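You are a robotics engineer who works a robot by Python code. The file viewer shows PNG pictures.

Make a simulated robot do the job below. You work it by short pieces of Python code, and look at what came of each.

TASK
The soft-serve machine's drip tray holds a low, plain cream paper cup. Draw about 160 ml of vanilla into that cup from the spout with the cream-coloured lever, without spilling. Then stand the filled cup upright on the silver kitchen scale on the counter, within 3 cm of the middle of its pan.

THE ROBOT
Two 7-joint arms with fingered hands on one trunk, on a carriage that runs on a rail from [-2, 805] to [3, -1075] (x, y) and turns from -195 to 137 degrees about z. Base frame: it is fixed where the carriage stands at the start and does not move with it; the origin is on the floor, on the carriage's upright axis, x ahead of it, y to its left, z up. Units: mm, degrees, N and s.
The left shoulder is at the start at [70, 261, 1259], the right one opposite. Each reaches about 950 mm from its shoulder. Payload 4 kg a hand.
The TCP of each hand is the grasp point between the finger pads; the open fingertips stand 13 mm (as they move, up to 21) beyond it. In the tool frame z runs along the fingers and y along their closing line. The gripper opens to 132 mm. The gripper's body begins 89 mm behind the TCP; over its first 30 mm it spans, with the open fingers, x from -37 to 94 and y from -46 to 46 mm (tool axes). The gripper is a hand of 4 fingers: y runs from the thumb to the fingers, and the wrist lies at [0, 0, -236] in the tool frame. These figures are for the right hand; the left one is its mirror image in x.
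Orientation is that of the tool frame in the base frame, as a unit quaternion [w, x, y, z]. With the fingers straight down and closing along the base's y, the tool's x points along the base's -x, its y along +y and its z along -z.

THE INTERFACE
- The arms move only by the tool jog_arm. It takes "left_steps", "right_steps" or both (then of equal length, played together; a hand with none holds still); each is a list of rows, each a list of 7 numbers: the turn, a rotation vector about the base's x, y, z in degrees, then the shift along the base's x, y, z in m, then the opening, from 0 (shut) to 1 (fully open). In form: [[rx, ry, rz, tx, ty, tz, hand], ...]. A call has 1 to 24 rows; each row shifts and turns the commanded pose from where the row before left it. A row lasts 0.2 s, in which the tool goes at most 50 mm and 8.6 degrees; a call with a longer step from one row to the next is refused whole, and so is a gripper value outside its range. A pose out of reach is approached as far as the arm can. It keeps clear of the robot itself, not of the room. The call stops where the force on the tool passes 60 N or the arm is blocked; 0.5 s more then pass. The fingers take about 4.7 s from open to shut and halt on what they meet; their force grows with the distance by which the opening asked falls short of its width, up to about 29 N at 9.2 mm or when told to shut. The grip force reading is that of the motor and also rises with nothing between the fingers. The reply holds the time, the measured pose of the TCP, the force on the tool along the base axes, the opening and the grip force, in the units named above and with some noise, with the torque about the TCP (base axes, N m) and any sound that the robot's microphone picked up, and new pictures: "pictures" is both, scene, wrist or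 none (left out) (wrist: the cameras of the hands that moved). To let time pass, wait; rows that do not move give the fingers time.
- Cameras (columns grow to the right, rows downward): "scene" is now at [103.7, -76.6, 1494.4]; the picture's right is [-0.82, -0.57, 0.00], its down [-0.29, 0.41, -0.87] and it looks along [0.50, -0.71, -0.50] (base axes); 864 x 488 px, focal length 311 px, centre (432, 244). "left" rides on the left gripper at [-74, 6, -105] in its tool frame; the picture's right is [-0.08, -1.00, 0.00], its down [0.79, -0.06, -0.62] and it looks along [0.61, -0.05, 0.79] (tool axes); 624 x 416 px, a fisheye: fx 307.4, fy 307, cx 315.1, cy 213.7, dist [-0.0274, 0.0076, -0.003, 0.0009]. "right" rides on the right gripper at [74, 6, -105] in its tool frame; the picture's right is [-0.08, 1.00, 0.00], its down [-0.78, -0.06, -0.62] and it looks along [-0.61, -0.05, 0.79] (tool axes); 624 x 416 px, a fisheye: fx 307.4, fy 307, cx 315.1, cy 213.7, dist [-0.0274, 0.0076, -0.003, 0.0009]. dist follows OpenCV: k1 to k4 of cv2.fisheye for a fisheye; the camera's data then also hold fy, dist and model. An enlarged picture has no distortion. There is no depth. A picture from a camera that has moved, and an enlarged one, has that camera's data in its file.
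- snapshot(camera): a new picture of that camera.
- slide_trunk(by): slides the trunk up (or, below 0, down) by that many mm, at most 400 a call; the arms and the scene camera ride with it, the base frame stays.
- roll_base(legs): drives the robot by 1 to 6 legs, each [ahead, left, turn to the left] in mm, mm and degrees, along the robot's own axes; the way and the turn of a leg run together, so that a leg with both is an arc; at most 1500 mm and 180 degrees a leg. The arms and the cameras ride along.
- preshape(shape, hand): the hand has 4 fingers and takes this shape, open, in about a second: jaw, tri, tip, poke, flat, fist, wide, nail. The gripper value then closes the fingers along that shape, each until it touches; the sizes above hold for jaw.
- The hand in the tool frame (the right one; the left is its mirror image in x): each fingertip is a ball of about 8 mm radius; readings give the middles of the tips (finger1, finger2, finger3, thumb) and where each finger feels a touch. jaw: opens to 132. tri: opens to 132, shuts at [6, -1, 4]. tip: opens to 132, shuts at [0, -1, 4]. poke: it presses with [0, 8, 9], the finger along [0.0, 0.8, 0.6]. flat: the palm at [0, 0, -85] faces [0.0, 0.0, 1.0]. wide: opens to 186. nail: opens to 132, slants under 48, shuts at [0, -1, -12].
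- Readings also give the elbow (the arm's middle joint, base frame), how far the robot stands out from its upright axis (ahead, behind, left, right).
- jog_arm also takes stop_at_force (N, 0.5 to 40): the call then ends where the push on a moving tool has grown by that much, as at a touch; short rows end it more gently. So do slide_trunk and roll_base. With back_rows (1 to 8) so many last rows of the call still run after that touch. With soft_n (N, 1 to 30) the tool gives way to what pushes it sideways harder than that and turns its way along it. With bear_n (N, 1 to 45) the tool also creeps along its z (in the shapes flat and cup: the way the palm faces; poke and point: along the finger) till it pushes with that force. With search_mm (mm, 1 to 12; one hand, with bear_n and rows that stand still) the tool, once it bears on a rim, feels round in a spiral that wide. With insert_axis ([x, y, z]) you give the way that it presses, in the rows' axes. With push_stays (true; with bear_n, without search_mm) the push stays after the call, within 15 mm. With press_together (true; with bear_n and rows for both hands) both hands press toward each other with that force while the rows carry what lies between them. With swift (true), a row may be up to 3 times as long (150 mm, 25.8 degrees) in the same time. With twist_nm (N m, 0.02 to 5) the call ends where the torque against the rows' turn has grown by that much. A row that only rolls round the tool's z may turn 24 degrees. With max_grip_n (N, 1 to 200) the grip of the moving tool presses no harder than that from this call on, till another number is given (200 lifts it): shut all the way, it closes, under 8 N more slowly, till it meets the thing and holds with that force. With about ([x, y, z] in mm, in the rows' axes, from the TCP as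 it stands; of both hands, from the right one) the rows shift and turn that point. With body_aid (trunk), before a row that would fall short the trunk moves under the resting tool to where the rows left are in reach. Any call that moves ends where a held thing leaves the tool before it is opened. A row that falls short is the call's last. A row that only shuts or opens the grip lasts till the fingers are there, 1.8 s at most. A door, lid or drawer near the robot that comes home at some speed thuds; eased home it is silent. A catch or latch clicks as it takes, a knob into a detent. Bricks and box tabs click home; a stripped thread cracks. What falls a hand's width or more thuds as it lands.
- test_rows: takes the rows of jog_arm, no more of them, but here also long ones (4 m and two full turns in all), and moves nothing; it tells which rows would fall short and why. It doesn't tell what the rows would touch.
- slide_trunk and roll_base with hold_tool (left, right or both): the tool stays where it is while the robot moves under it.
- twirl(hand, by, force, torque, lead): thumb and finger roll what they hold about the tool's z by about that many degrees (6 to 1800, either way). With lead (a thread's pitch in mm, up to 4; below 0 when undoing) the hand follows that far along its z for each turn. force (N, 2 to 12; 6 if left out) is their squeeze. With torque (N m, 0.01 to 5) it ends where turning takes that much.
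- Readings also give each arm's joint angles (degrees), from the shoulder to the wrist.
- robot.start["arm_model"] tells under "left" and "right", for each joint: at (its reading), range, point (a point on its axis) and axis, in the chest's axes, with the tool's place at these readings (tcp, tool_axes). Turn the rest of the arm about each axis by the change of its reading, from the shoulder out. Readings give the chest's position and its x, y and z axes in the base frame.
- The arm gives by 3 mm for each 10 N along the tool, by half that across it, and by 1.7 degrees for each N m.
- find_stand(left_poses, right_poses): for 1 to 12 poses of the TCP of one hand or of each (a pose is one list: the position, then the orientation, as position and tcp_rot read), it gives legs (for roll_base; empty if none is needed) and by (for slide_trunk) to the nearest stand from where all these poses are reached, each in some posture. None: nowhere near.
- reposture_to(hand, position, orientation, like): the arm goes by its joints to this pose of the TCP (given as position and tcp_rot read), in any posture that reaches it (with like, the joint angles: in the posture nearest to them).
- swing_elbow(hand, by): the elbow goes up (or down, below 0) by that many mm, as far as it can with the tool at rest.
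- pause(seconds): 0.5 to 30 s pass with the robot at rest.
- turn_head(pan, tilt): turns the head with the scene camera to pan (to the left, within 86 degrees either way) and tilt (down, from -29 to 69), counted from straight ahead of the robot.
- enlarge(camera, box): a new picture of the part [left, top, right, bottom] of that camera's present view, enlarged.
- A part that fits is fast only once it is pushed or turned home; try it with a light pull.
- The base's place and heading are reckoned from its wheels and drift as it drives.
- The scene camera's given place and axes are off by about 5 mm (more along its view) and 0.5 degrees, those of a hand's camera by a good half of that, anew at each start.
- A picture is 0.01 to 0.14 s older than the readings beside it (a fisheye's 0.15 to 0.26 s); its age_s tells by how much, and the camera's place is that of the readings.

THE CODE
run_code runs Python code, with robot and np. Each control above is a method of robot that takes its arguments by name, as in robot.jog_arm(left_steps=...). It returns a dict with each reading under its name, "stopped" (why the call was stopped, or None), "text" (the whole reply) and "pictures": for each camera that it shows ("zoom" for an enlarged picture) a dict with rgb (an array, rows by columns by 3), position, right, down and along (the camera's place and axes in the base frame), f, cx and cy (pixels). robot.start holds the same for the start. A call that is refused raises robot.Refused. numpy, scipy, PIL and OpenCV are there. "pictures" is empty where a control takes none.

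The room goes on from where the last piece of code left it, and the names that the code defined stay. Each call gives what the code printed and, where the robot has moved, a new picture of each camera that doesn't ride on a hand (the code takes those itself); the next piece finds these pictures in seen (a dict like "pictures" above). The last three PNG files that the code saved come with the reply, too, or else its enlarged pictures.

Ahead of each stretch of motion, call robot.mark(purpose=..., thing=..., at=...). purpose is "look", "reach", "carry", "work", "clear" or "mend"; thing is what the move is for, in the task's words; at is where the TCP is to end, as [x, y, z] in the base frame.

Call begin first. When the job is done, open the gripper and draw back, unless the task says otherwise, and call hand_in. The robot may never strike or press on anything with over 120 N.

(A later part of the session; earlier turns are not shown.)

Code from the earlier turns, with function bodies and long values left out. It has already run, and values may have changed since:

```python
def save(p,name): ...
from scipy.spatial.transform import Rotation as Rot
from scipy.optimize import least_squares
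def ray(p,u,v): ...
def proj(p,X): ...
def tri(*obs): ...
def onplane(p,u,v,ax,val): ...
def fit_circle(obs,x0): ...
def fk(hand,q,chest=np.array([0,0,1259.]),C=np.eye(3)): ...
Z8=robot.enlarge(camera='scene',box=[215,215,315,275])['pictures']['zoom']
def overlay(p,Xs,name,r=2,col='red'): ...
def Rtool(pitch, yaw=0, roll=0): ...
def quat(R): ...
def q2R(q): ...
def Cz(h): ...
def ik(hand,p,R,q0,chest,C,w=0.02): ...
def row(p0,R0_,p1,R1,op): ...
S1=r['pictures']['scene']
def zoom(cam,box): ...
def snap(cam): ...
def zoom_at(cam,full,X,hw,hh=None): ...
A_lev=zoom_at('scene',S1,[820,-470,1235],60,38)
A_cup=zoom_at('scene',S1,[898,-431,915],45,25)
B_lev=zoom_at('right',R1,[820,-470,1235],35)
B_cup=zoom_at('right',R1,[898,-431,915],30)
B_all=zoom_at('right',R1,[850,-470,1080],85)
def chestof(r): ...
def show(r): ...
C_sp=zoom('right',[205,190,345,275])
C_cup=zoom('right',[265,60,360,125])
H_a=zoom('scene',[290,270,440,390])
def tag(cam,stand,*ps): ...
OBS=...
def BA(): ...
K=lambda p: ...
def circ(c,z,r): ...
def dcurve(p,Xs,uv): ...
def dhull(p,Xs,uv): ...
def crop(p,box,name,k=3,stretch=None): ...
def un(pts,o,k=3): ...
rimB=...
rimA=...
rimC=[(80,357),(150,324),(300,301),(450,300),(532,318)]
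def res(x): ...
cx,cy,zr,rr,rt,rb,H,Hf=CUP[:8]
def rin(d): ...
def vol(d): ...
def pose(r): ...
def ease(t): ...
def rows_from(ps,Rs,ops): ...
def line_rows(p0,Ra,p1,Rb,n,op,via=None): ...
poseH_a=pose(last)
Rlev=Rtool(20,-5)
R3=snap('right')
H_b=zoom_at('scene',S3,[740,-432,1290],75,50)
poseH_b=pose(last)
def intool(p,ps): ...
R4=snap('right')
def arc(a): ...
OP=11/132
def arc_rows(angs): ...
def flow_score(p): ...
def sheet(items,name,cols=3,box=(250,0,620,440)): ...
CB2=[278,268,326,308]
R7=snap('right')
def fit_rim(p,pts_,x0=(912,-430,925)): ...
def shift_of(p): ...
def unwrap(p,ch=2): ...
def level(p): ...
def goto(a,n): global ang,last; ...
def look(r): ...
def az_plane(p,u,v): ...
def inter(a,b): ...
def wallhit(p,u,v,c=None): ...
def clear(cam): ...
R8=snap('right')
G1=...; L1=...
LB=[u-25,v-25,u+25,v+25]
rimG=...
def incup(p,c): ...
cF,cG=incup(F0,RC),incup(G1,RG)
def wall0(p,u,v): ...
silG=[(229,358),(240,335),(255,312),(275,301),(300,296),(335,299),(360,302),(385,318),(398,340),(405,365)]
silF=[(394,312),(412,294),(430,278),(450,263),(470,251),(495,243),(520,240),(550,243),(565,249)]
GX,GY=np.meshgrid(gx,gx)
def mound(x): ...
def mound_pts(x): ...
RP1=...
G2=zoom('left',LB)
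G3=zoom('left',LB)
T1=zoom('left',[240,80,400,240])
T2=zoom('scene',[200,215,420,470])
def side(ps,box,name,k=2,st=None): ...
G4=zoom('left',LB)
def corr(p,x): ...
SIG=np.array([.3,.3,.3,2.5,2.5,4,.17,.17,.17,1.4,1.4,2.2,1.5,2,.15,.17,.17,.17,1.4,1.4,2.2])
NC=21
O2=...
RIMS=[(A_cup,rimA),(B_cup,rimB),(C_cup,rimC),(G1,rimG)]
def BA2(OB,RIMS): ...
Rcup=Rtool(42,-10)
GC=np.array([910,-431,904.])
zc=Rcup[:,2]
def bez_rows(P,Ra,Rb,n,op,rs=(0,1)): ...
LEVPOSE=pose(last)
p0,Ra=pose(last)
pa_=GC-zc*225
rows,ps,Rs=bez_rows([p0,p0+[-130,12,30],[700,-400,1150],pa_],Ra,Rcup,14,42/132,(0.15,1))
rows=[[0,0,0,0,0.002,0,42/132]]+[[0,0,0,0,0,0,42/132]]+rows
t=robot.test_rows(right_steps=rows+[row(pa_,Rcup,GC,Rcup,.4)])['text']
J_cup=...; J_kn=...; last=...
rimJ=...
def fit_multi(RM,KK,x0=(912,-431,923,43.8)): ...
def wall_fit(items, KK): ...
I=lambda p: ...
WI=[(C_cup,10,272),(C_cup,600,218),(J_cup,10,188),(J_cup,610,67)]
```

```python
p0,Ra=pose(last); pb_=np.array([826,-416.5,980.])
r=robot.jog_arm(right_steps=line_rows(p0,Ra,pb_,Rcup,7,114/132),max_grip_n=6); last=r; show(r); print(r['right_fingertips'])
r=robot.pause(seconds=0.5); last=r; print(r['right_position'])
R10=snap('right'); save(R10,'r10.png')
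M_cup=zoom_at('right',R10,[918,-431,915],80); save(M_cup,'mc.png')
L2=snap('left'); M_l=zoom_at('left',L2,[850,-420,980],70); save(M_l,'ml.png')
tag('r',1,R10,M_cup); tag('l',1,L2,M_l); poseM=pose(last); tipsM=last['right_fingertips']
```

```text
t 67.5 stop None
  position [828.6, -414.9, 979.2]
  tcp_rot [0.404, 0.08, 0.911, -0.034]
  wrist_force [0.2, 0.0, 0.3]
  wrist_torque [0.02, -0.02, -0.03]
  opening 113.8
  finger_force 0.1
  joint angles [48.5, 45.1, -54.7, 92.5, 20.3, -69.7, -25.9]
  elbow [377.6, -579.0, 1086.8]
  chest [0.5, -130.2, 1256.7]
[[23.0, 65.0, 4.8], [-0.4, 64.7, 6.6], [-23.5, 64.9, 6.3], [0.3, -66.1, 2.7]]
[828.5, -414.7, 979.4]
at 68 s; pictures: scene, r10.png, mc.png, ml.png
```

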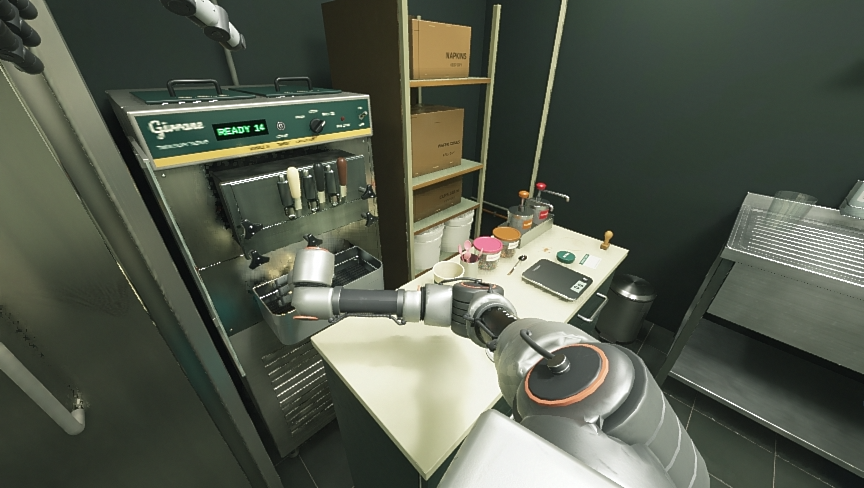

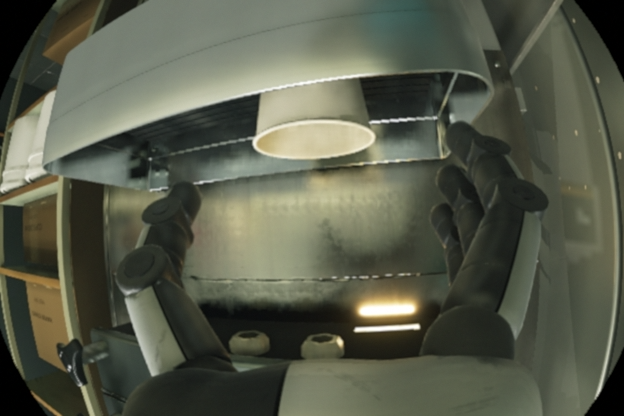

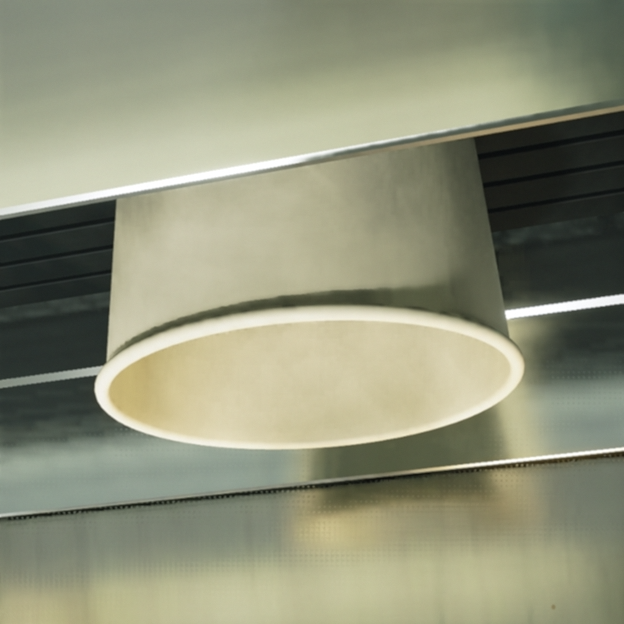

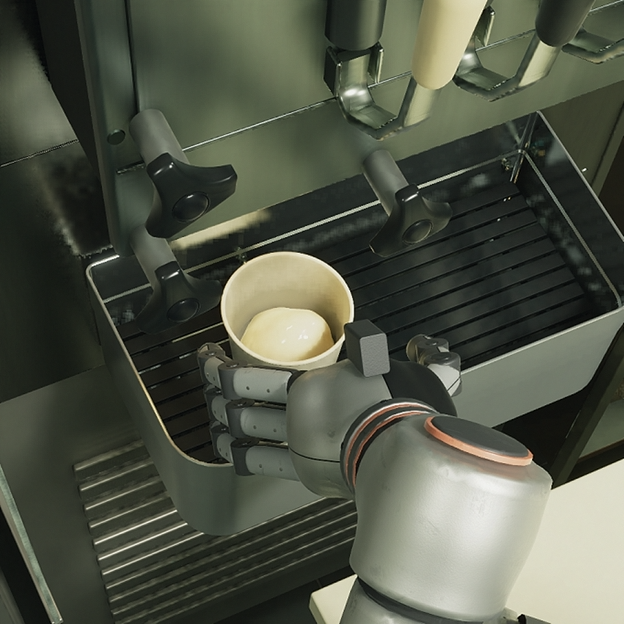

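```python
rimM=[(102,388),(120,363),(190,332),(300,314),(380,313),(450,324),(500,344),(517,368),(495,399),(420,427),(300,445),(200,440),(130,420)]
WM=[(M_cup,10,211),(M_cup,610,106)]
for KK in (I,K):
    print('cup',fit_multi([(M_cup,rimM),(J_cup,rimJ)],KK),fit_multi([(C_cup,rimC),(J_cup,rimJ),(M_cup,rimM)],KK),fit_rim(KK(M_cup),rimM)[0])
    print('wall',wall_fit(WI+WM,KK))
    print('spout',tri((KK(C_sp),508,216),(KK(R10),322,339)),tri((KK(C_sp),310,230),(KK(R10),248,335)))
tl=intool(K(M_l),poseM)
print('cube',tri((intool(K(H_a),poseH_a),406,69),(intool(K(H_b),poseH_b),459,27),(tl,386,334)),tri((intool(K(H_a),poseH_a),358,76),(tl,345,324)))
```

```text
cup (array([ 919.3, -432.3,  924.5,   44. ]), np.float64(1.0856832405209103)) (array([ 929.9, -434.4,  920.3,   46. ]), np.float64(3.650988936106526)) [ 918.4 -432.4  924.7]
wall (array([834.7, 919.7]), array([-0.3,  0.5,  0.4,  0.1, -0.2, -0.5]))
spout (array([ 903.3, -432.4, 1064.4]), [0.9, 0.9]) (array([ 910.7, -491.8, 1066.7]), [0.8, 0.8])
cup (array([ 919.5, -431.9,  924.5,   44.6]), np.float64(1.4850564408309816)) (array([ 929.8, -433.8,  920.5,   46.5]), np.float64(3.684484743460212)) [ 915.4 -431.4  925.8]
wall (array([833.7, 919.7]), array([-0.3,  0.4,  0.3, -0. , -0. , -0.3]))
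spout (array([ 899.9, -431.7, 1065. ]), [1.1, 1.1]) (array([ 907.6, -491.1, 1067.3]), [0.9, 0.9])
cube (array([ -54.9,   -5.7, -126.8]), [1.7, 0.6, 1.5]) (array([-54.8,   7.1, -95.3]), [1.9, 1.9])
at 68 s; pictures: none, as the robot has not moved
```

```python
GC=np.array([914.5,-431.5,904.])
p0,Ra=pose(last)
r=robot.jog_arm(right_steps=line_rows(p0,Ra,GC,Ra,8,110/132),stop_at_force=5,max_grip_n=4); last=r; show(r); print(r.get('right_touch'))
r=robot.pause(seconds=6); last=r; BASE=np.array(r['right_mean force']); print(r['right_position'],r['right_mean force'])
R11=snap('right'); save(R11,'r11.png')
N_l=zoom_at('left',L2,[880,-425,940],50); save(N_l,'nl.png')
```

```text
t 73.1 stop None
  position [915.8, -432.7, 903.0]
  tcp_rot [0.405, 0.079, 0.91, -0.034]
  wrist_force [0.2, -0.8, -0.2]
  wrist_torque [0.02, 0.03, 0.03]
  opening 110.9
  finger_force 0.1
  joint angles [53.6, 32.9, -58.0, 59.6, 20.6, -50.0, -33.1]
  elbow [414.7, -502.2, 1076.4]
  chest [0.6, -130.2, 1256.7]
None
[915.7, -432.5, 902.8] [-0.16, -0.06, -0.05]
at 79 s; pictures: scene, r11.png, nl.png
```

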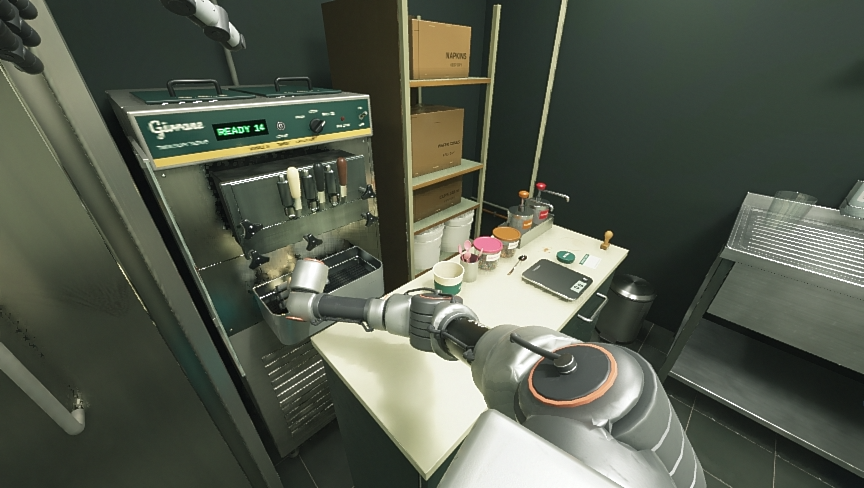

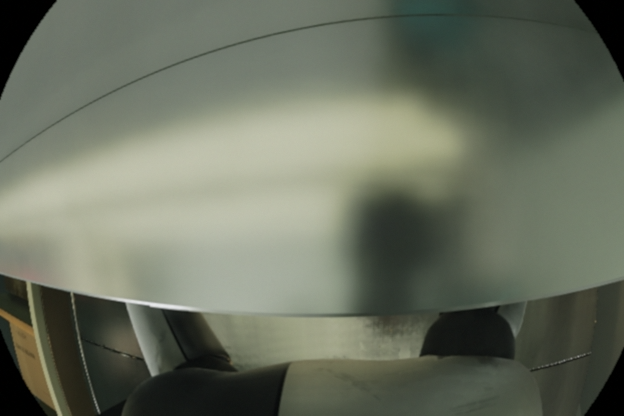

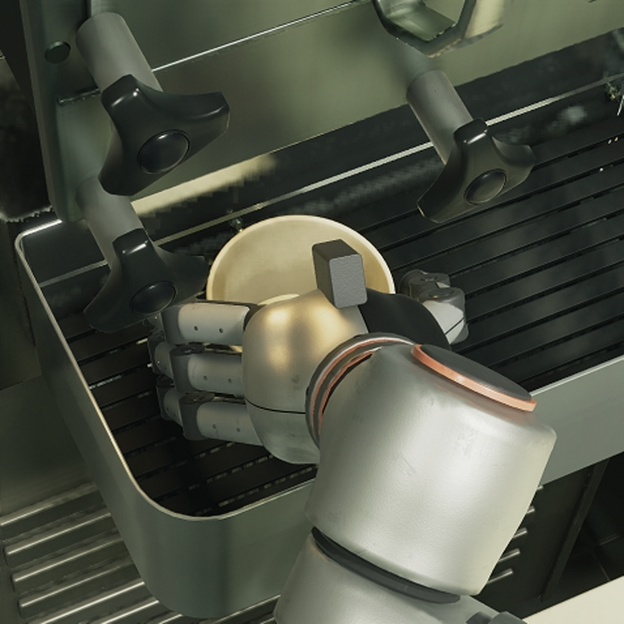

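```python
OPC=68/132
r=robot.jog_arm(right_steps=[[0,0,0,0,0,0,OPC]]*3,max_grip_n=4); last=r; show(r); print(r['right_fingertips'],r.get('right_touch'))
if r['right_finger_force']<2.5:
    r=robot.pause(seconds=1.5); last=r; show(r); print(r['right_fingertips'],r.get('right_touch'),r['right_mean force'])
N_l=zoom_at('left',L2,[880,-425,940],50); save(N_l,'nl.png')
```

```text
t 80.8 stop None
  position [915.7, -432.4, 902.7]
  tcp_rot [0.405, 0.08, 0.91, -0.034]
  wrist_force [1.1, -0.6, -0.3]
  wrist_torque [0.04, -0.02, 0.0]
  opening 70.9
  finger_force 4.0
  joint angles [53.6, 32.9, -58.0, 59.6, 20.6, -50.0, -33.0]
  elbow [414.7, -502.2, 1076.4]
  chest [0.6, -130.2, 1256.7]
[[22.4, 41.4, 5.9], [-0.2, 41.9, 5.6], [-23.2, 39.4, 5.4], [-0.2, -48.9, 3.1]] [[22.8, 34.2, 4.5], [-0.6, 35.6, 5.4], [-22.2, 32.0, 3.1], [-0.2, -40.8, 1.9]]
at 81 s; pictures: scene, nl.png
```

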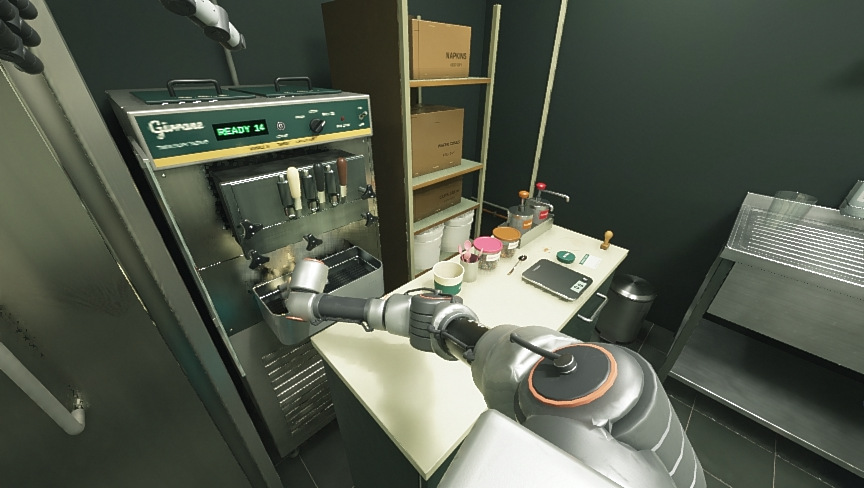

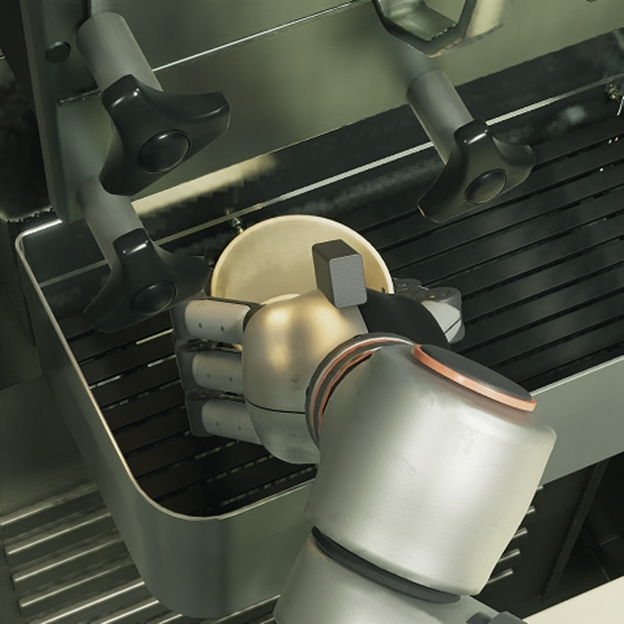

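```python
GRASP=pose(last)
robot.mark(purpose='look',thing='weight of the cream paper cup',at=list(map(float,GRASP[0]+[0,0,12])))
r=robot.jog_arm(right_steps=[[0,0,0,0,0,z,OPC] for z in (.002,.004,.004,.002)]); last=r; show(r); print(r['right_fingertips'],r.get('right_touch'))
r=robot.pause(seconds=8); last=r; W1=np.array(r['right_mean force']); print(r['right_position'],r['right_mean force'],'weight g',(BASE-W1)[2]/9.81*1000, r['right_opening'],r['right_finger_force'],r.get('right_touch'))
N_l=zoom_at('left',L2,[880,-425,940],50); save(N_l,'nl.png')
R12=snap('right'); save(R12,'r12.png')
```

```text
t 82.1 stop None
  position [913.4, -432.3, 916.8]
  tcp_rot [0.405, 0.079, 0.91, -0.034]
  wrist_force [0.1, -0.3, -1.3]
  wrist_torque [0.01, -0.02, -0.01]
  opening 68.2
  finger_force 1.7
  joint angles [54.1, 33.7, -57.6, 61.8, 21.1, -51.9, -33.4]
  elbow [415.9, -506.5, 1082.4]
  chest [0.7, -130.2, 1256.7]
[[22.7, 38.3, 5.0], [0.0, 39.6, 4.7], [-22.5, 36.7, 5.1], [-0.2, -47.3, 3.1]] [[23.6, 32.4, 5.3], [0.3, 33.9, 3.7], None, [0.0, -39.3, 1.7]]
[913.4, -432.1, 916.6] [-0.13, 0.11, -1.03] weight g 99.89806320081549 68.3 1.6 [[22.7, 31.7, 6.1], [0.6, 32.7, 4.4], None, [-0.1, -39.4, 1.5]]
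at 90 s; pictures: scene, nl.png, r12.png
```

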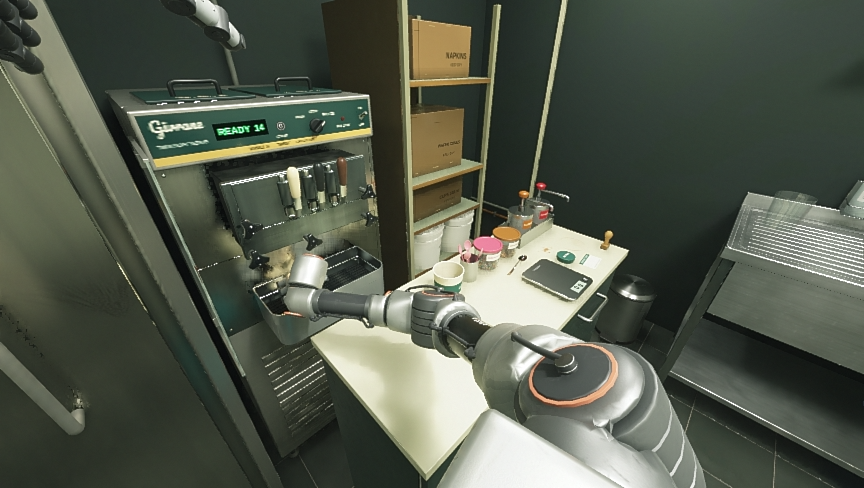

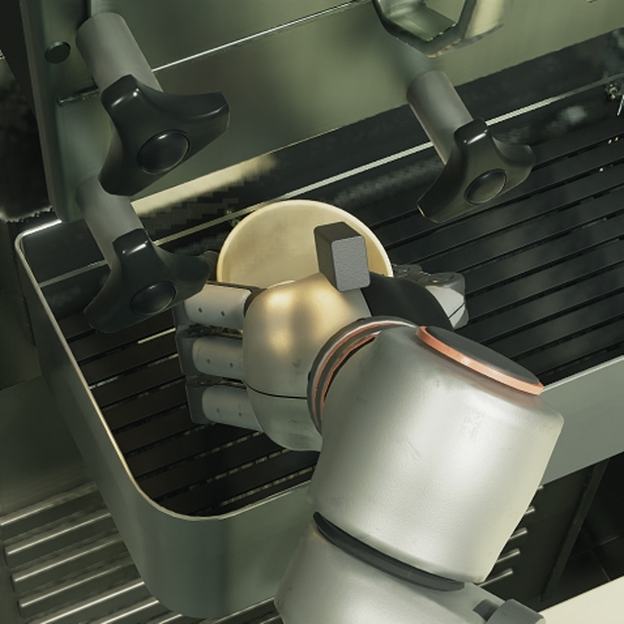

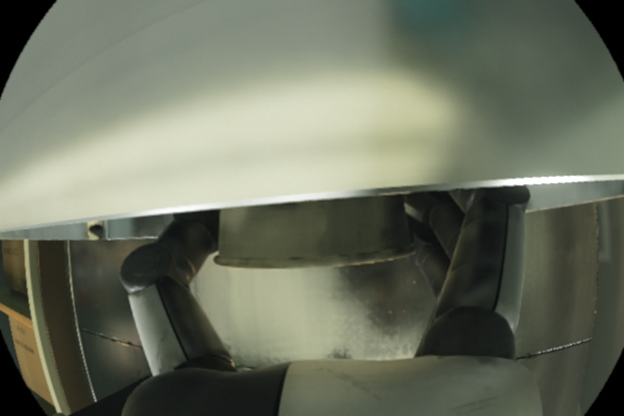

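```python
r=robot.pause(seconds=6); print(r['right_mean force']); W1b=np.array(r['right_mean force'])
robot.mark(purpose='carry',thing='cream paper cup',at=list(map(float,GRASP[0])))
r=robot.jog_arm(right_steps=[[0,0,0,0,0,-z,OPC] for z in (.003,.004,.003,.0015,.0005)]+[[0,0,0,0,0,0,OPC]]*3); last=r; show(r); print(r.get('right_mean force'),r.get('right_touch'))
```

```text
[-0.02, -0.04, -1.07]
t 97.7 stop None
  position [913.4, -431.5, 903.0]
  tcp_rot [0.405, 0.079, 0.91, -0.034]
  wrist_force [0.2, 1.1, -1.7]
  wrist_torque [0.01, -0.03, -0.02]
  opening 68.3
  finger_force 2.4
  joint angles [53.4, 33.0, -57.8, 60.2, 20.3, -50.4, -32.9]
  elbow [417.8, -504.8, 1074.7]
  chest [0.8, -130.2, 1256.7]
[-0.1, 0.05, -0.79] [[23.5, 32.0, 5.4], [-0.2, 32.6, 4.0], None, [-0.4, -39.8, 1.7]]
at 98 s; pictures: scene
```

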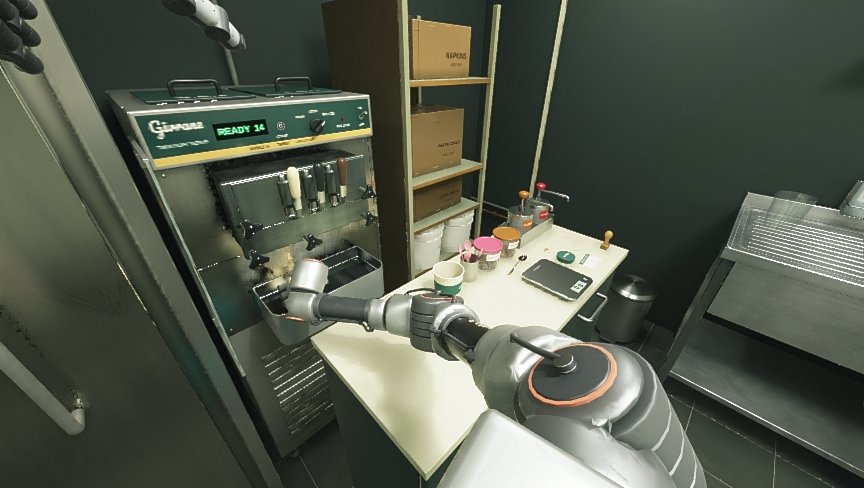

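```python
robot.mark(purpose='clear',thing='cream paper cup',at=[741,-402,1057])
r=robot.jog_arm(right_steps=[[0,0,0,0,0,-0.0008,OPC],[0,0,0,0,0,0,110/132],[0,0,0,0,0,0,110/132]]); last=r; show(r); print(r.get('right_touch'))
if r['right_opening']>102:
    p0,Ra=pose(last); RELEASE=p0.copy()
    r=robot.jog_arm(right_steps=line_rows(p0,Ra,p0-Ra[:,2]*228+[0,0,2],Ra,11,110/132)); last=r; show(r)
    G5=zoom('left',LB); side([G1,G5],[160,160,480,490],'cmp.png',2,(70,250))
    R13=snap('right'); P_cup=zoom_at('right',R13,[916,-432,915],55); save(P_cup,'pc.png'); tag('r',1,R13,P_cup)
```

```text
t 99.8 stop None
  position [913.6, -431.8, 902.7]
  tcp_rot [0.405, 0.079, 0.91, -0.034]
  wrist_force [0.1, -1.0, 0.6]
  wrist_torque [0.0, -0.01, -0.03]
  opening 109.5
  finger_force 0.0
  joint angles [53.4, 32.9, -57.8, 59.9, 20.4, -50.3, -33.0]
  elbow [415.1, -504.7, 1075.4]
  chest [0.6, -130.1, 1256.7]
None
t 102.5 stop None
  position [748.5, -402.1, 1058.4]
  tcp_rot [0.406, 0.08, 0.91, -0.036]
  wrist_force [-1.7, -0.6, -0.1]
  wrist_torque [0.02, 0.04, -0.02]
  opening 109.5
  finger_force 0.1
  joint angles [48.2, 52.4, -50.9, 114.8, 24.2, -85.6, -21.8]
  elbow [359.6, -615.6, 1108.0]
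  chest [0.6, -130.1, 1257.0]
at 102 s; pictures: scene, cmp.png, pc.png
```

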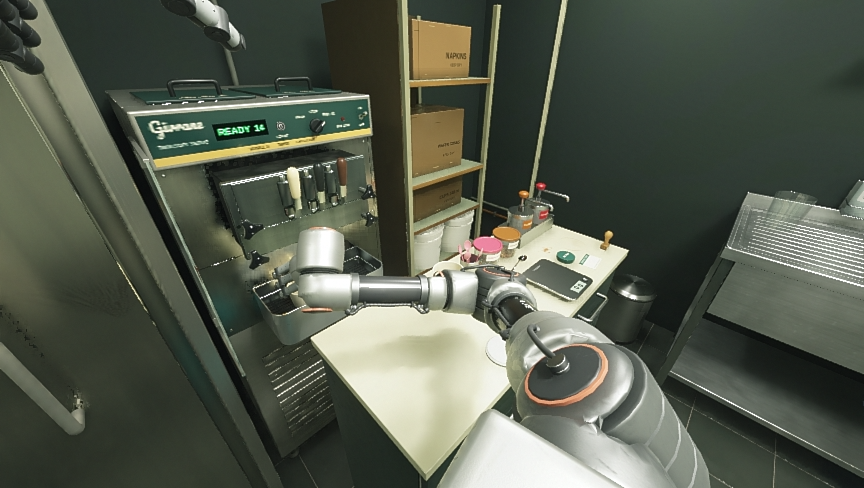

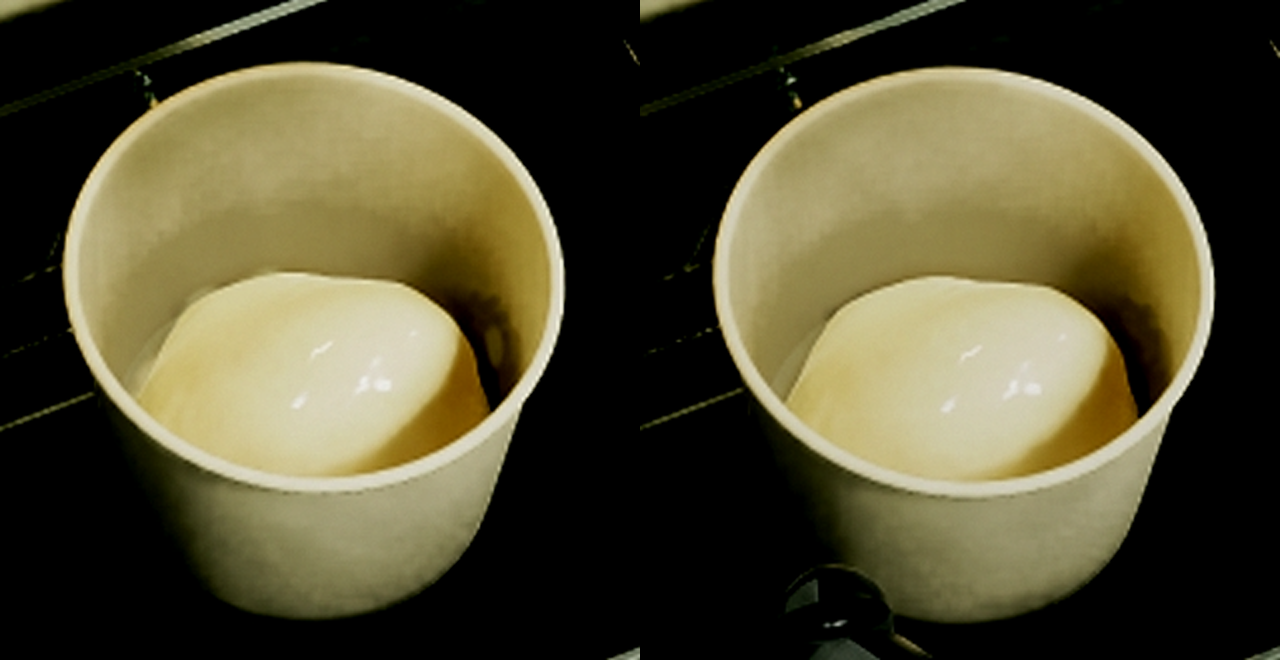

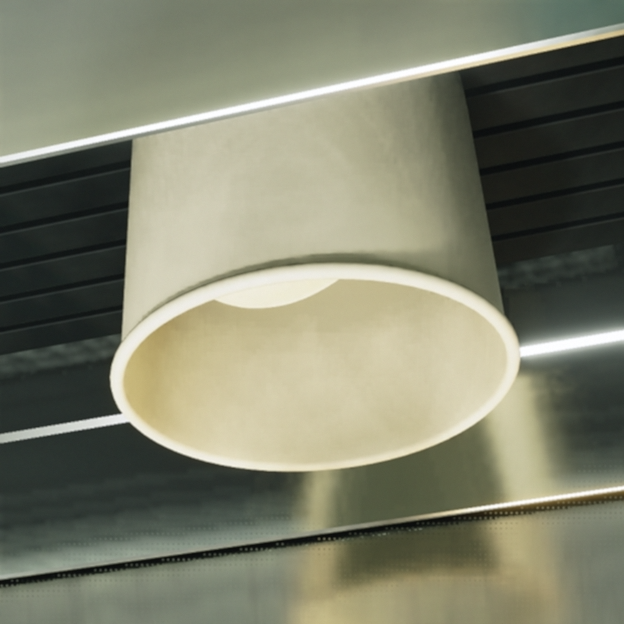

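```python
rimP=[(117,383),(135,341),(200,298),(300,272),(380,274),(450,292),(497,322),(513,358),(493,402),(420,447),(310,467),(220,460),(148,431)]
RP,fun=fit_rim(P_cup,rimP); print(RP,fun); cP=incup(P_cup,RP)
silP=[(218,301),(235,306),(262,308),(290,304),(315,294),(336,282)]
SILS=[(cF,silF),(cG,silG),(cP,silP)]
def raypts(p,u,v):
    o,d=ray(p,u,v); z=np.linspace(-5,-Hf,140); X=o+((z-o[2])/d[2])[:,None]*d
    return X[np.hypot(X[:,0],X[:,1])<rin(-X[:,2])-0.5]
RAYS=[raypts(p,u,v) for p,ss in SILS for u,v in ss]
cen=np.array([(x,y) for x in np.arange(-42,43,14) for y in np.arange(-42,43,14)],float)
def hfun(x,X,Y,pw):
    px,py,R,h0=x[:4]; s_=np.hypot(X-px,Y-py)/R
    B=np.exp(-((X[...,None]-cen[:,0])**2+(Y[...,None]-cen[:,1])**2)/(2*11**2))
    return h0*(1-s_**pw)+B@x[4:]
for pw in (1.3,1.6,2,2.5):
    def f(x):
        g=[(hfun(x,X[:,0],X[:,1],pw)-(X[:,2]+Hf)).max()/0.5 for X in RAYS]
        return np.r_[g,(x[0]+6)/4,(x[1]+5)/4,(x[2]-40)/6,(x[3]-30)/6,x[4:]/3]
    r_=least_squares(f,np.r_[-6,-5,40,30,np.zeros(len(cen))],max_nfev=60)
    hh=np.clip(hfun(r_.x,GX,GY,pw),0,None); zb=np.clip((np.hypot(GX,GY)-rin(Hf))/((rt-rb)/H),0,None)
    print(pw,r_.x[:4],'max h',hh.max().round(1),'vol',(np.clip(hh-zb,0,None).sum()*2.25/1000).round(1),'cost',r_.cost.round(1))
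    if pw==2: print(np.where(zb<hh,hh,0)[::5,::5].round(0))
```

```text
[ 916.6 -432.3  924.1] [ 0.3 -0.6 -0.3  2.   0.4 -0.9 -0.7  0.1  0.1  1.1  0.  -0.3 -0.3]
1.3 [ 2.6 -2.9 32.4 38.1] max h 34.2 vol 55.1 cost 41.5
1.6 [ 2.8 -2.1 32.8 37.2] max h 33.6 vol 58.7 cost 36.8
2 [ 2.5 -1.  33.6 35.4] max h 33.8 vol 63.5 cost 32.6
[[ 0.  0.  0.  0.  0.  0.  0.  0.  0.  0.  0.  0.]
 [ 0.  0.  0.  0.  0.  0.  6.  0.  0.  0.  0.  0.]
 [ 0.  0.  0.  0.  9. 20. 24. 20.  9.  0.  0.  0.]
 [ 0.  0.  0.  6. 19. 29. 32. 28. 19.  8.  0.  0.]
 [ 0.  0.  0. 13. 24. 31. 34. 31. 25. 15.  4.  0.]
 [ 0.  0.  3. 16. 25. 31. 33. 31. 26. 19. 10.  0.]
 [ 0.  0.  4. 16. 25. 30. 32. 30. 25. 19. 11.  0.]
 [ 0.  0.  1. 14. 22. 27. 28. 25. 20. 14.  7.  0.]
 [ 0.  0.  0.  8. 17. 22. 23. 20. 15.  8.  0.  0.]
 [ 0.  0.  0.  0.  7. 13. 15. 13.  7.  0.  0.  0.]
 [ 0.  0.  0.  0.  0.  1.  3.  2.  0.  0.  0.  0.]
 [ 0.  0.  0.  0.  0.  0.  0.  0.  0.  0.  0.  0.]]
2.5 [ 2.4 -0.4 34.3 32.9] max h 33.8 vol 66.8 cost 29.2
at 102 s; pictures: none, as the robot has not moved
```

```python
G=np.array([807.5,-433.5,1276.5]); pre=G-Rlev[:,2]*40
robot.mark(purpose='reach',thing='cream-coloured lever',at=list(map(float,G)))
r=robot.preshape(shape='tip',hand='right'); last=r
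p0,Ra=pose(last)
rows,ps,Rs=bez_rows([p0,[705,-400,1140],pre+[-70,6,25],pre],Ra,Rlev,16,40/132,(0,0.85)); print(ps[-6:])
r=robot.jog_arm(right_steps=rows,max_grip_n=25); last=r; show(r)
p0,Ra=pose(last)
if not r['stopped'] and r['right_opening']<48:
    r=robot.jog_arm(right_steps=line_rows(p0,Ra,G,Rlev,4,40/132),stop_at_force=8); last=r; show(r)
R14=snap('right'); save(R14,'r14.png')
```

```text
[[ 724.2 -420.1 1261. ]
 [ 733.1 -423.7 1279.1]
 [ 745.8 -426.9 1290.1]
 [ 758.7 -429.  1292.6]
 [ 767.2 -430.  1291.1]
 [ 770.1 -430.2 1290.2]]
t 106.9 stop None
  position [767.5, -431.7, 1290.2]
  tcp_rot [0.572, 0.038, 0.819, -0.026]
  wrist_force [0.5, -0.1, 0.3]
  wrist_torque [0.01, 0.0, -0.05]
  opening 40.5
  finger_force 0.1
  joint angles [62.6, 56.3, -44.4, 117.3, 23.4, -82.1, -31.8]
  elbow [376.6, -629.1, 1174.8]
  chest [-0.4, -131.5, 1258.9]
t 109.1 stop None
  position [810.1, -432.3, 1275.0]
  tcp_rot [0.573, 0.034, 0.819, -0.023]
  wrist_force [-0.6, 0.0, 0.0]
  wrist_torque [0.01, 0.0, 0.0]
  opening 40.5
  finger_force 0.0
  joint angles [63.0, 53.3, -45.7, 109.2, 21.9, -76.3, -34.2]
  elbow [389.2, -614.8, 1168.6]
  chest [-0.3, -131.6, 1258.9]
at 109 s; pictures: scene, r14.png
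```

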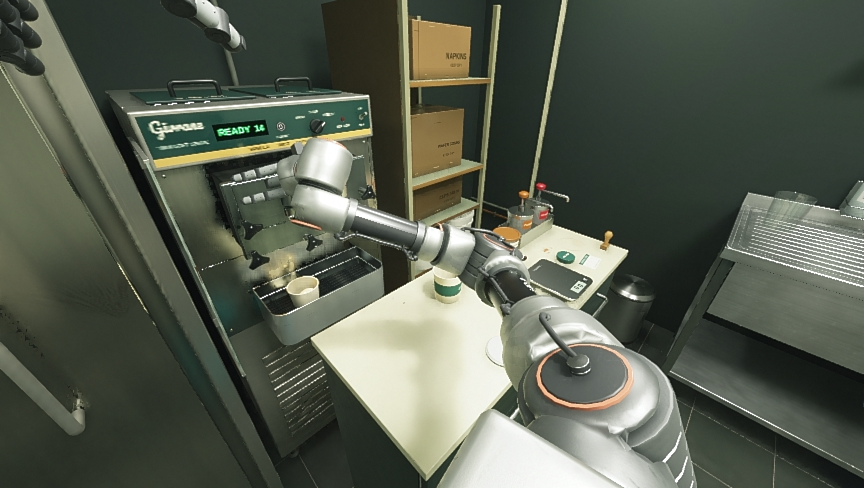

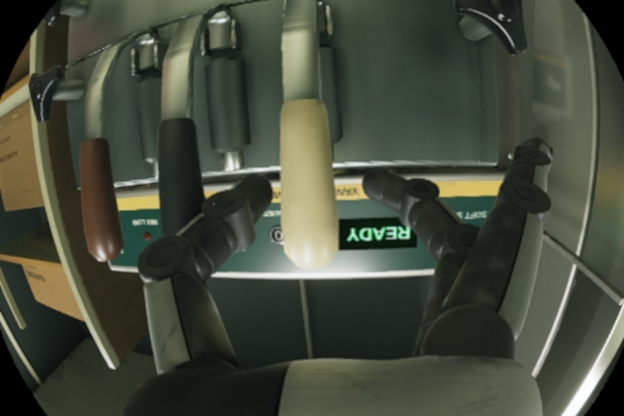

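```python
robot.mark(purpose='work',thing='cream-coloured lever',at=[791,-436,1262.7])
r=robot.jog_arm(right_steps=[[0,0,0,0,-0.0015,0.001,OP],[0,0,0,0,0,0,OP],[0,0,0,0,0,0,OP]]); last=r; show(r)
ang=0; LOG4=[]
if not r['stopped']:
    try:
        r=goto(12,3); t_open=r['time']; print('open',t_open,r['stopped'],r['right_position'],r['right_opening'])
        if not r['stopped']:
            LOG4.append((r['time'],ang,zoom('scene',CB2)))
            GL=zoom('left',LB)
            r=robot.pause(seconds=0.6); last=r; print(r['time'],r['right_position'],r['right_mean force'],r['right_opening'])
            RP2=snap('right'); LOG4.append((r['time'],ang,zoom('scene',CB2)))
    finally:
        if not r['stopped']: r=goto(0,2)
        else:
            p0,Ra=pose(r); r=robot.jog_arm(right_steps=line_rows(p0,Ra,[810,-435,1277],Ra,2,OP)); last=r; ang=0
        print('closed',r['time'],r['stopped'],r['right_position'])
    r=robot.pause(seconds=1); last=r
    LOG4.append((r['time'],ang,zoom('scene',CB2))); G6=zoom('left',LB)
    sheet(LOG4,'sheet.png',3,(215,0,660,400))
    if len(LOG4)>1:
        side([GL,G6],[160,100,480,490],'cmp.png',2); side([RP1,RP2],[100,0,560,300],'rp.png',1)
```

```text
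t 110.1 stop None
  position [810.2, -435.5, 1276.7]
  tcp_rot [0.573, 0.034, 0.819, -0.023]
  wrist_force [3.2, -0.8, 0.4]
  wrist_torque [-0.02, 0.0, 0.05]
  opening 14.7
  finger_force 20.8
  joint angles [62.9, 53.5, -45.6, 109.2, 22.0, -76.1, -34.2]
  elbow [385.5, -616.9, 1169.0]
  chest [0.3, -132.8, 1259.3]
open 111.2 None [791.6, -436.0, 1263.7] 8.8
112.5 [791.1, -435.5, 1264.1] [3.65, -1.25, 2.0] 11.3
closed 114.1 None [809.7, -434.8, 1275.1]
at 115 s; pictures: scene, sheet.png, cmp.png, rp.png
```

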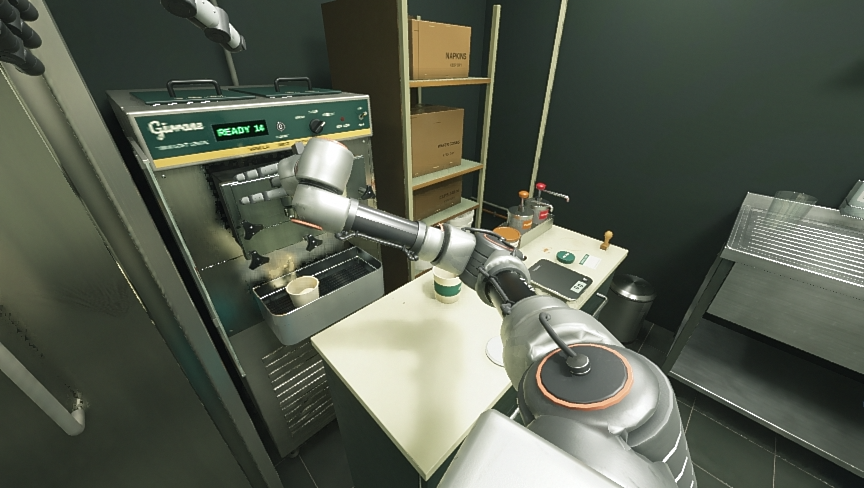

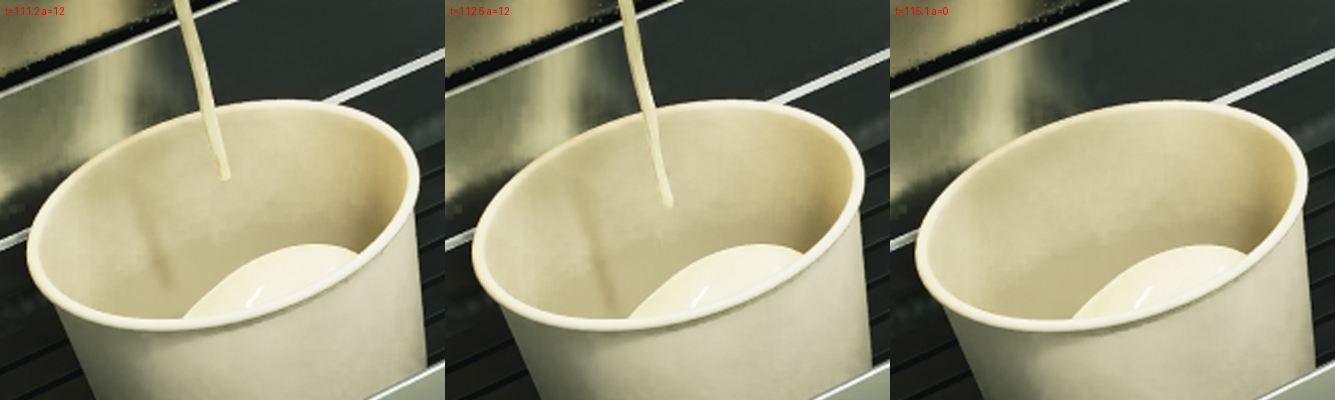

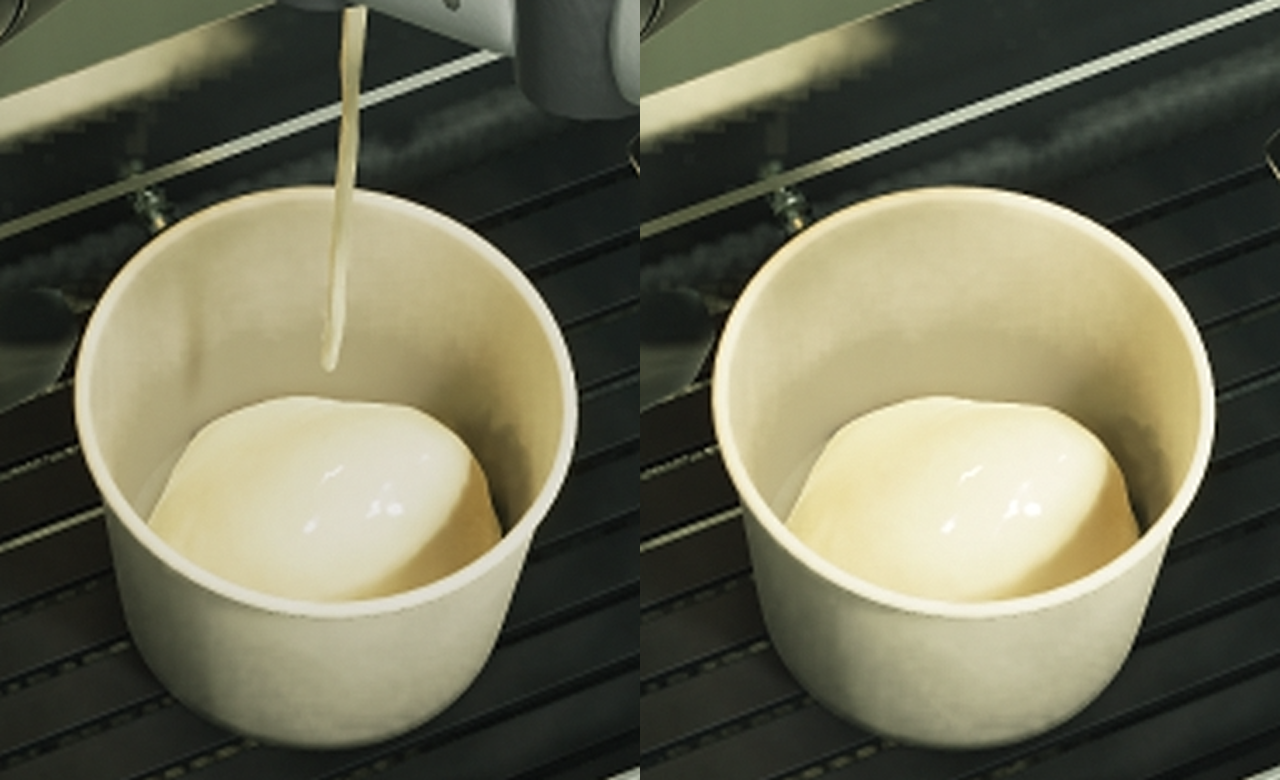

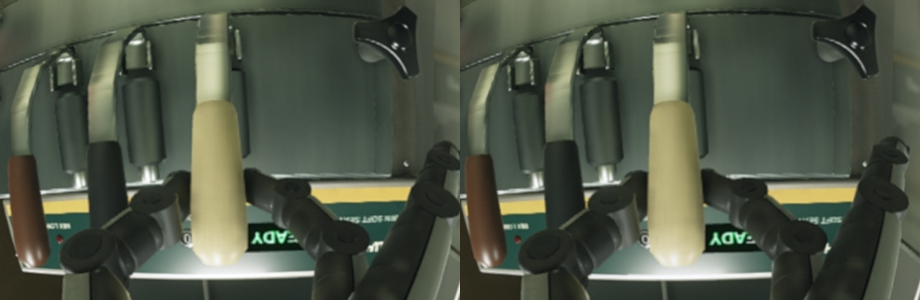

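```python
GC=np.array([912.5,-432,904.]); pa_=GC-zc*225
p0,Ra=pose(last)
rows,ps,Rs=bez_rows([p0+[0,2,0],p0+[-130,12,30],[700,-400,1150],pa_],Ra,Rcup,14,42/132,(0.15,1))
for rw in rows[5:]: rw[6]=1.0
rows=[[0,0,0,0,0.002,0,42/132]]+[[0,0,0,0,0,0,42/132]]*3+rows
robot.mark(purpose='reach',thing='cream paper cup',at=list(map(float,GC)))
r=robot.jog_arm(right_steps=rows); last=r; show(r)
if not r['stopped']:
    r=robot.preshape(shape='jaw',hand='right'); last=r
R15=snap('right'); save(R15,'r15.png')
Q_cup=zoom_at('right',R15,[916,-432,915],55); overlay(Q_cup,circ(RP[:2],RP[2],rr)[::15],'qc.png',2)
Q_lev=zoom_at('scene',S1,[820,-470,1235],60,38); side([A_lev,Q_lev],[200,0,760,460],'ql.png',1)
```

```text
t 119.1 stop None
  position [747.1, -403.1, 1055.5]
  tcp_rot [0.408, 0.079, 0.909, -0.038]
  wrist_force [-0.2, -0.6, 0.4]
  wrist_torque [-0.03, 0.02, 0.01]
  opening 131.2
  finger_force 0.0
  joint angles [48.0, 52.3, -51.5, 114.8, 23.3, -85.4, -21.3]
  elbow [357.0, -616.7, 1108.7]
  chest [-0.7, -130.3, 1259.8]
at 120 s; pictures: scene, r15.png, qc.png, ql.png
```

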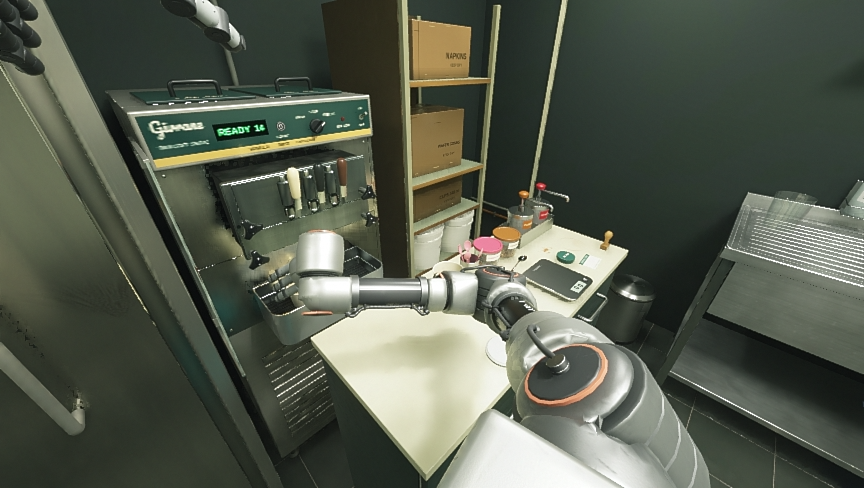

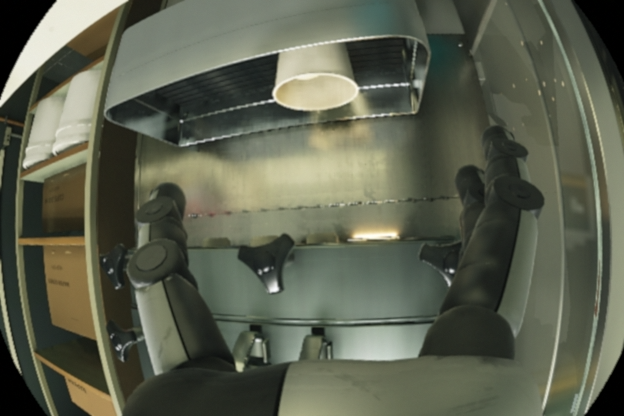

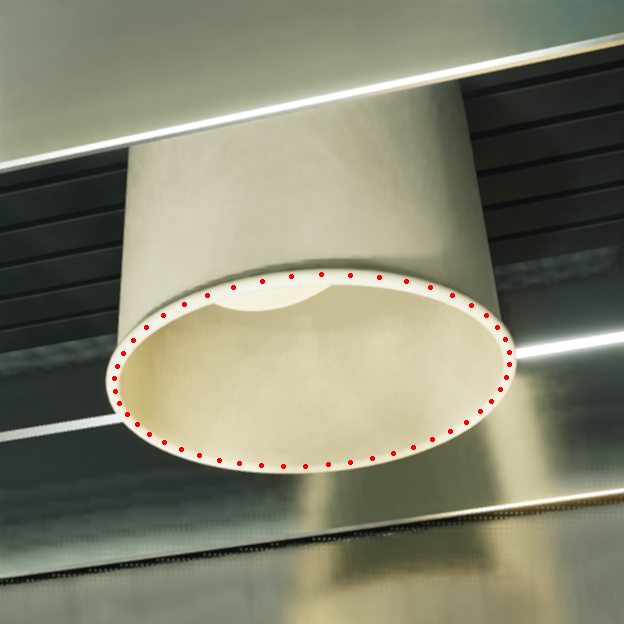

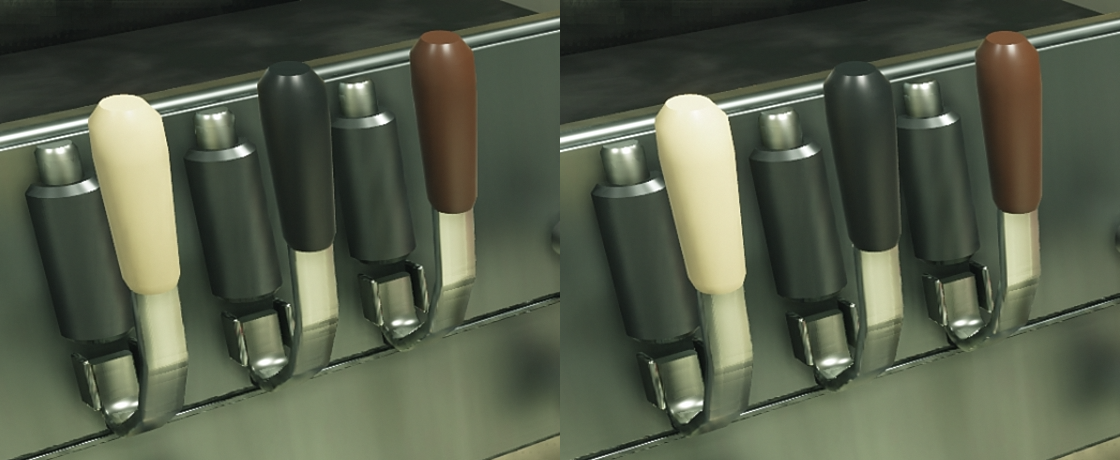

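```python
p0,Ra=pose(last)
r=robot.jog_arm(right_steps=line_rows(p0,Ra,GC,Rcup,14,104/132),max_grip_n=4); last=r; show(r); print(r.get('right_touch'))
if not r['stopped'] and np.linalg.norm(np.array(r['right_position'])-GC)<4 and np.linalg.norm(r['right_wrist_force'])<3:
    r=robot.jog_arm(right_steps=[[0,0,0,0,0,0,OPC]]*3,max_grip_n=4); last=r; show(r); print(r['right_fingertips'],r.get('right_touch'))
    GRASP2=pose(last)
    robot.mark(purpose='carry',thing='filled cream paper cup',at=[408,-1022,956])
    r=robot.jog_arm(right_steps=[[0,0,0,0,0,z,OPC] for z in (.002,.004,.004,.002)]); last=r; show(r)
    r=robot.pause(seconds=8); last=r; W2=np.array(r['right_mean force']); print(r['right_position'],r['right_mean force'],'weight g',(BASE-W2)[2]/9.81*1000, r['right_opening'],r['right_finger_force'],r['right_fingertips'],r.get('right_touch'))
N_l=zoom_at('left',L2,[880,-425,940],50); save(N_l,'nl.png')
R16=snap('right'); save(R16,'r16.png')
```

```text
t 123.1 stop None
  position [913.7, -430.6, 904.1]
  tcp_rot [0.403, 0.08, 0.911, -0.034]
  wrist_force [0.4, -0.7, -0.2]
  wrist_torque [-0.01, 0.0, 0.01]
  opening 102.7
  finger_force 0.0
  joint angles [53.5, 32.8, -57.8, 59.9, 20.4, -50.5, -32.9]
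  elbow [418.4, -502.4, 1076.8]
  chest [-0.6, -130.3, 1259.8]
None
t 124.7 stop None
  position [913.5, -430.2, 904.4]
  tcp_rot [0.404, 0.081, 0.911, -0.035]
  wrist_force [-0.2, 0.1, 0.1]
  wrist_torque [0.04, -0.03, 0.0]
  opening 70.2
  finger_force 3.8
  joint angles [53.4, 32.9, -57.8, 60.1, 20.3, -50.5, -32.8]
  elbow [419.9, -500.2, 1078.3]
  chest [-0.7, -130.2, 1259.8]
[[22.9, 39.7, 5.0], [0.3, 41.6, 5.0], [-22.4, 38.4, 4.9], [-0.6, -50.2, 2.4]] [[22.6, 33.6, 4.9], [0.5, 35.3, 3.8], [-21.7, 32.1, 1.8], [-1.3, -43.5, -16.8]]
t 126.0 stop None
  position [913.5, -430.6, 916.9]
  tcp_rot [0.403, 0.081, 0.911, -0.035]
  wrist_force [0.2, -0.2, -1.6]
  wrist_torque [0.01, -0.02, 0.05]
  opening 67.9
  finger_force 1.4
  joint angles [54.1, 33.5, -57.4, 61.7, 21.0, -52.2, -33.4]
  elbow [418.4, -506.8, 1080.6]
  chest [-0.6, -130.6, 1259.8]
[913.6, -430.3, 916.7] [-0.03, -0.02, -1.15] weight g 112.13047910295614 68.1 0.7 [[22.8, 37.7, 6.4], [-0.2, 39.6, 5.1], [-22.8, 36.7, 4.8], [0.4, -48.3, 4.7]] [[22.4, 31.1, 5.3], [-0.2, 33.8, 4.4], None, [0.0, -40.8, 3.0]]
at 134 s; pictures: scene, nl.png, r16.png
```

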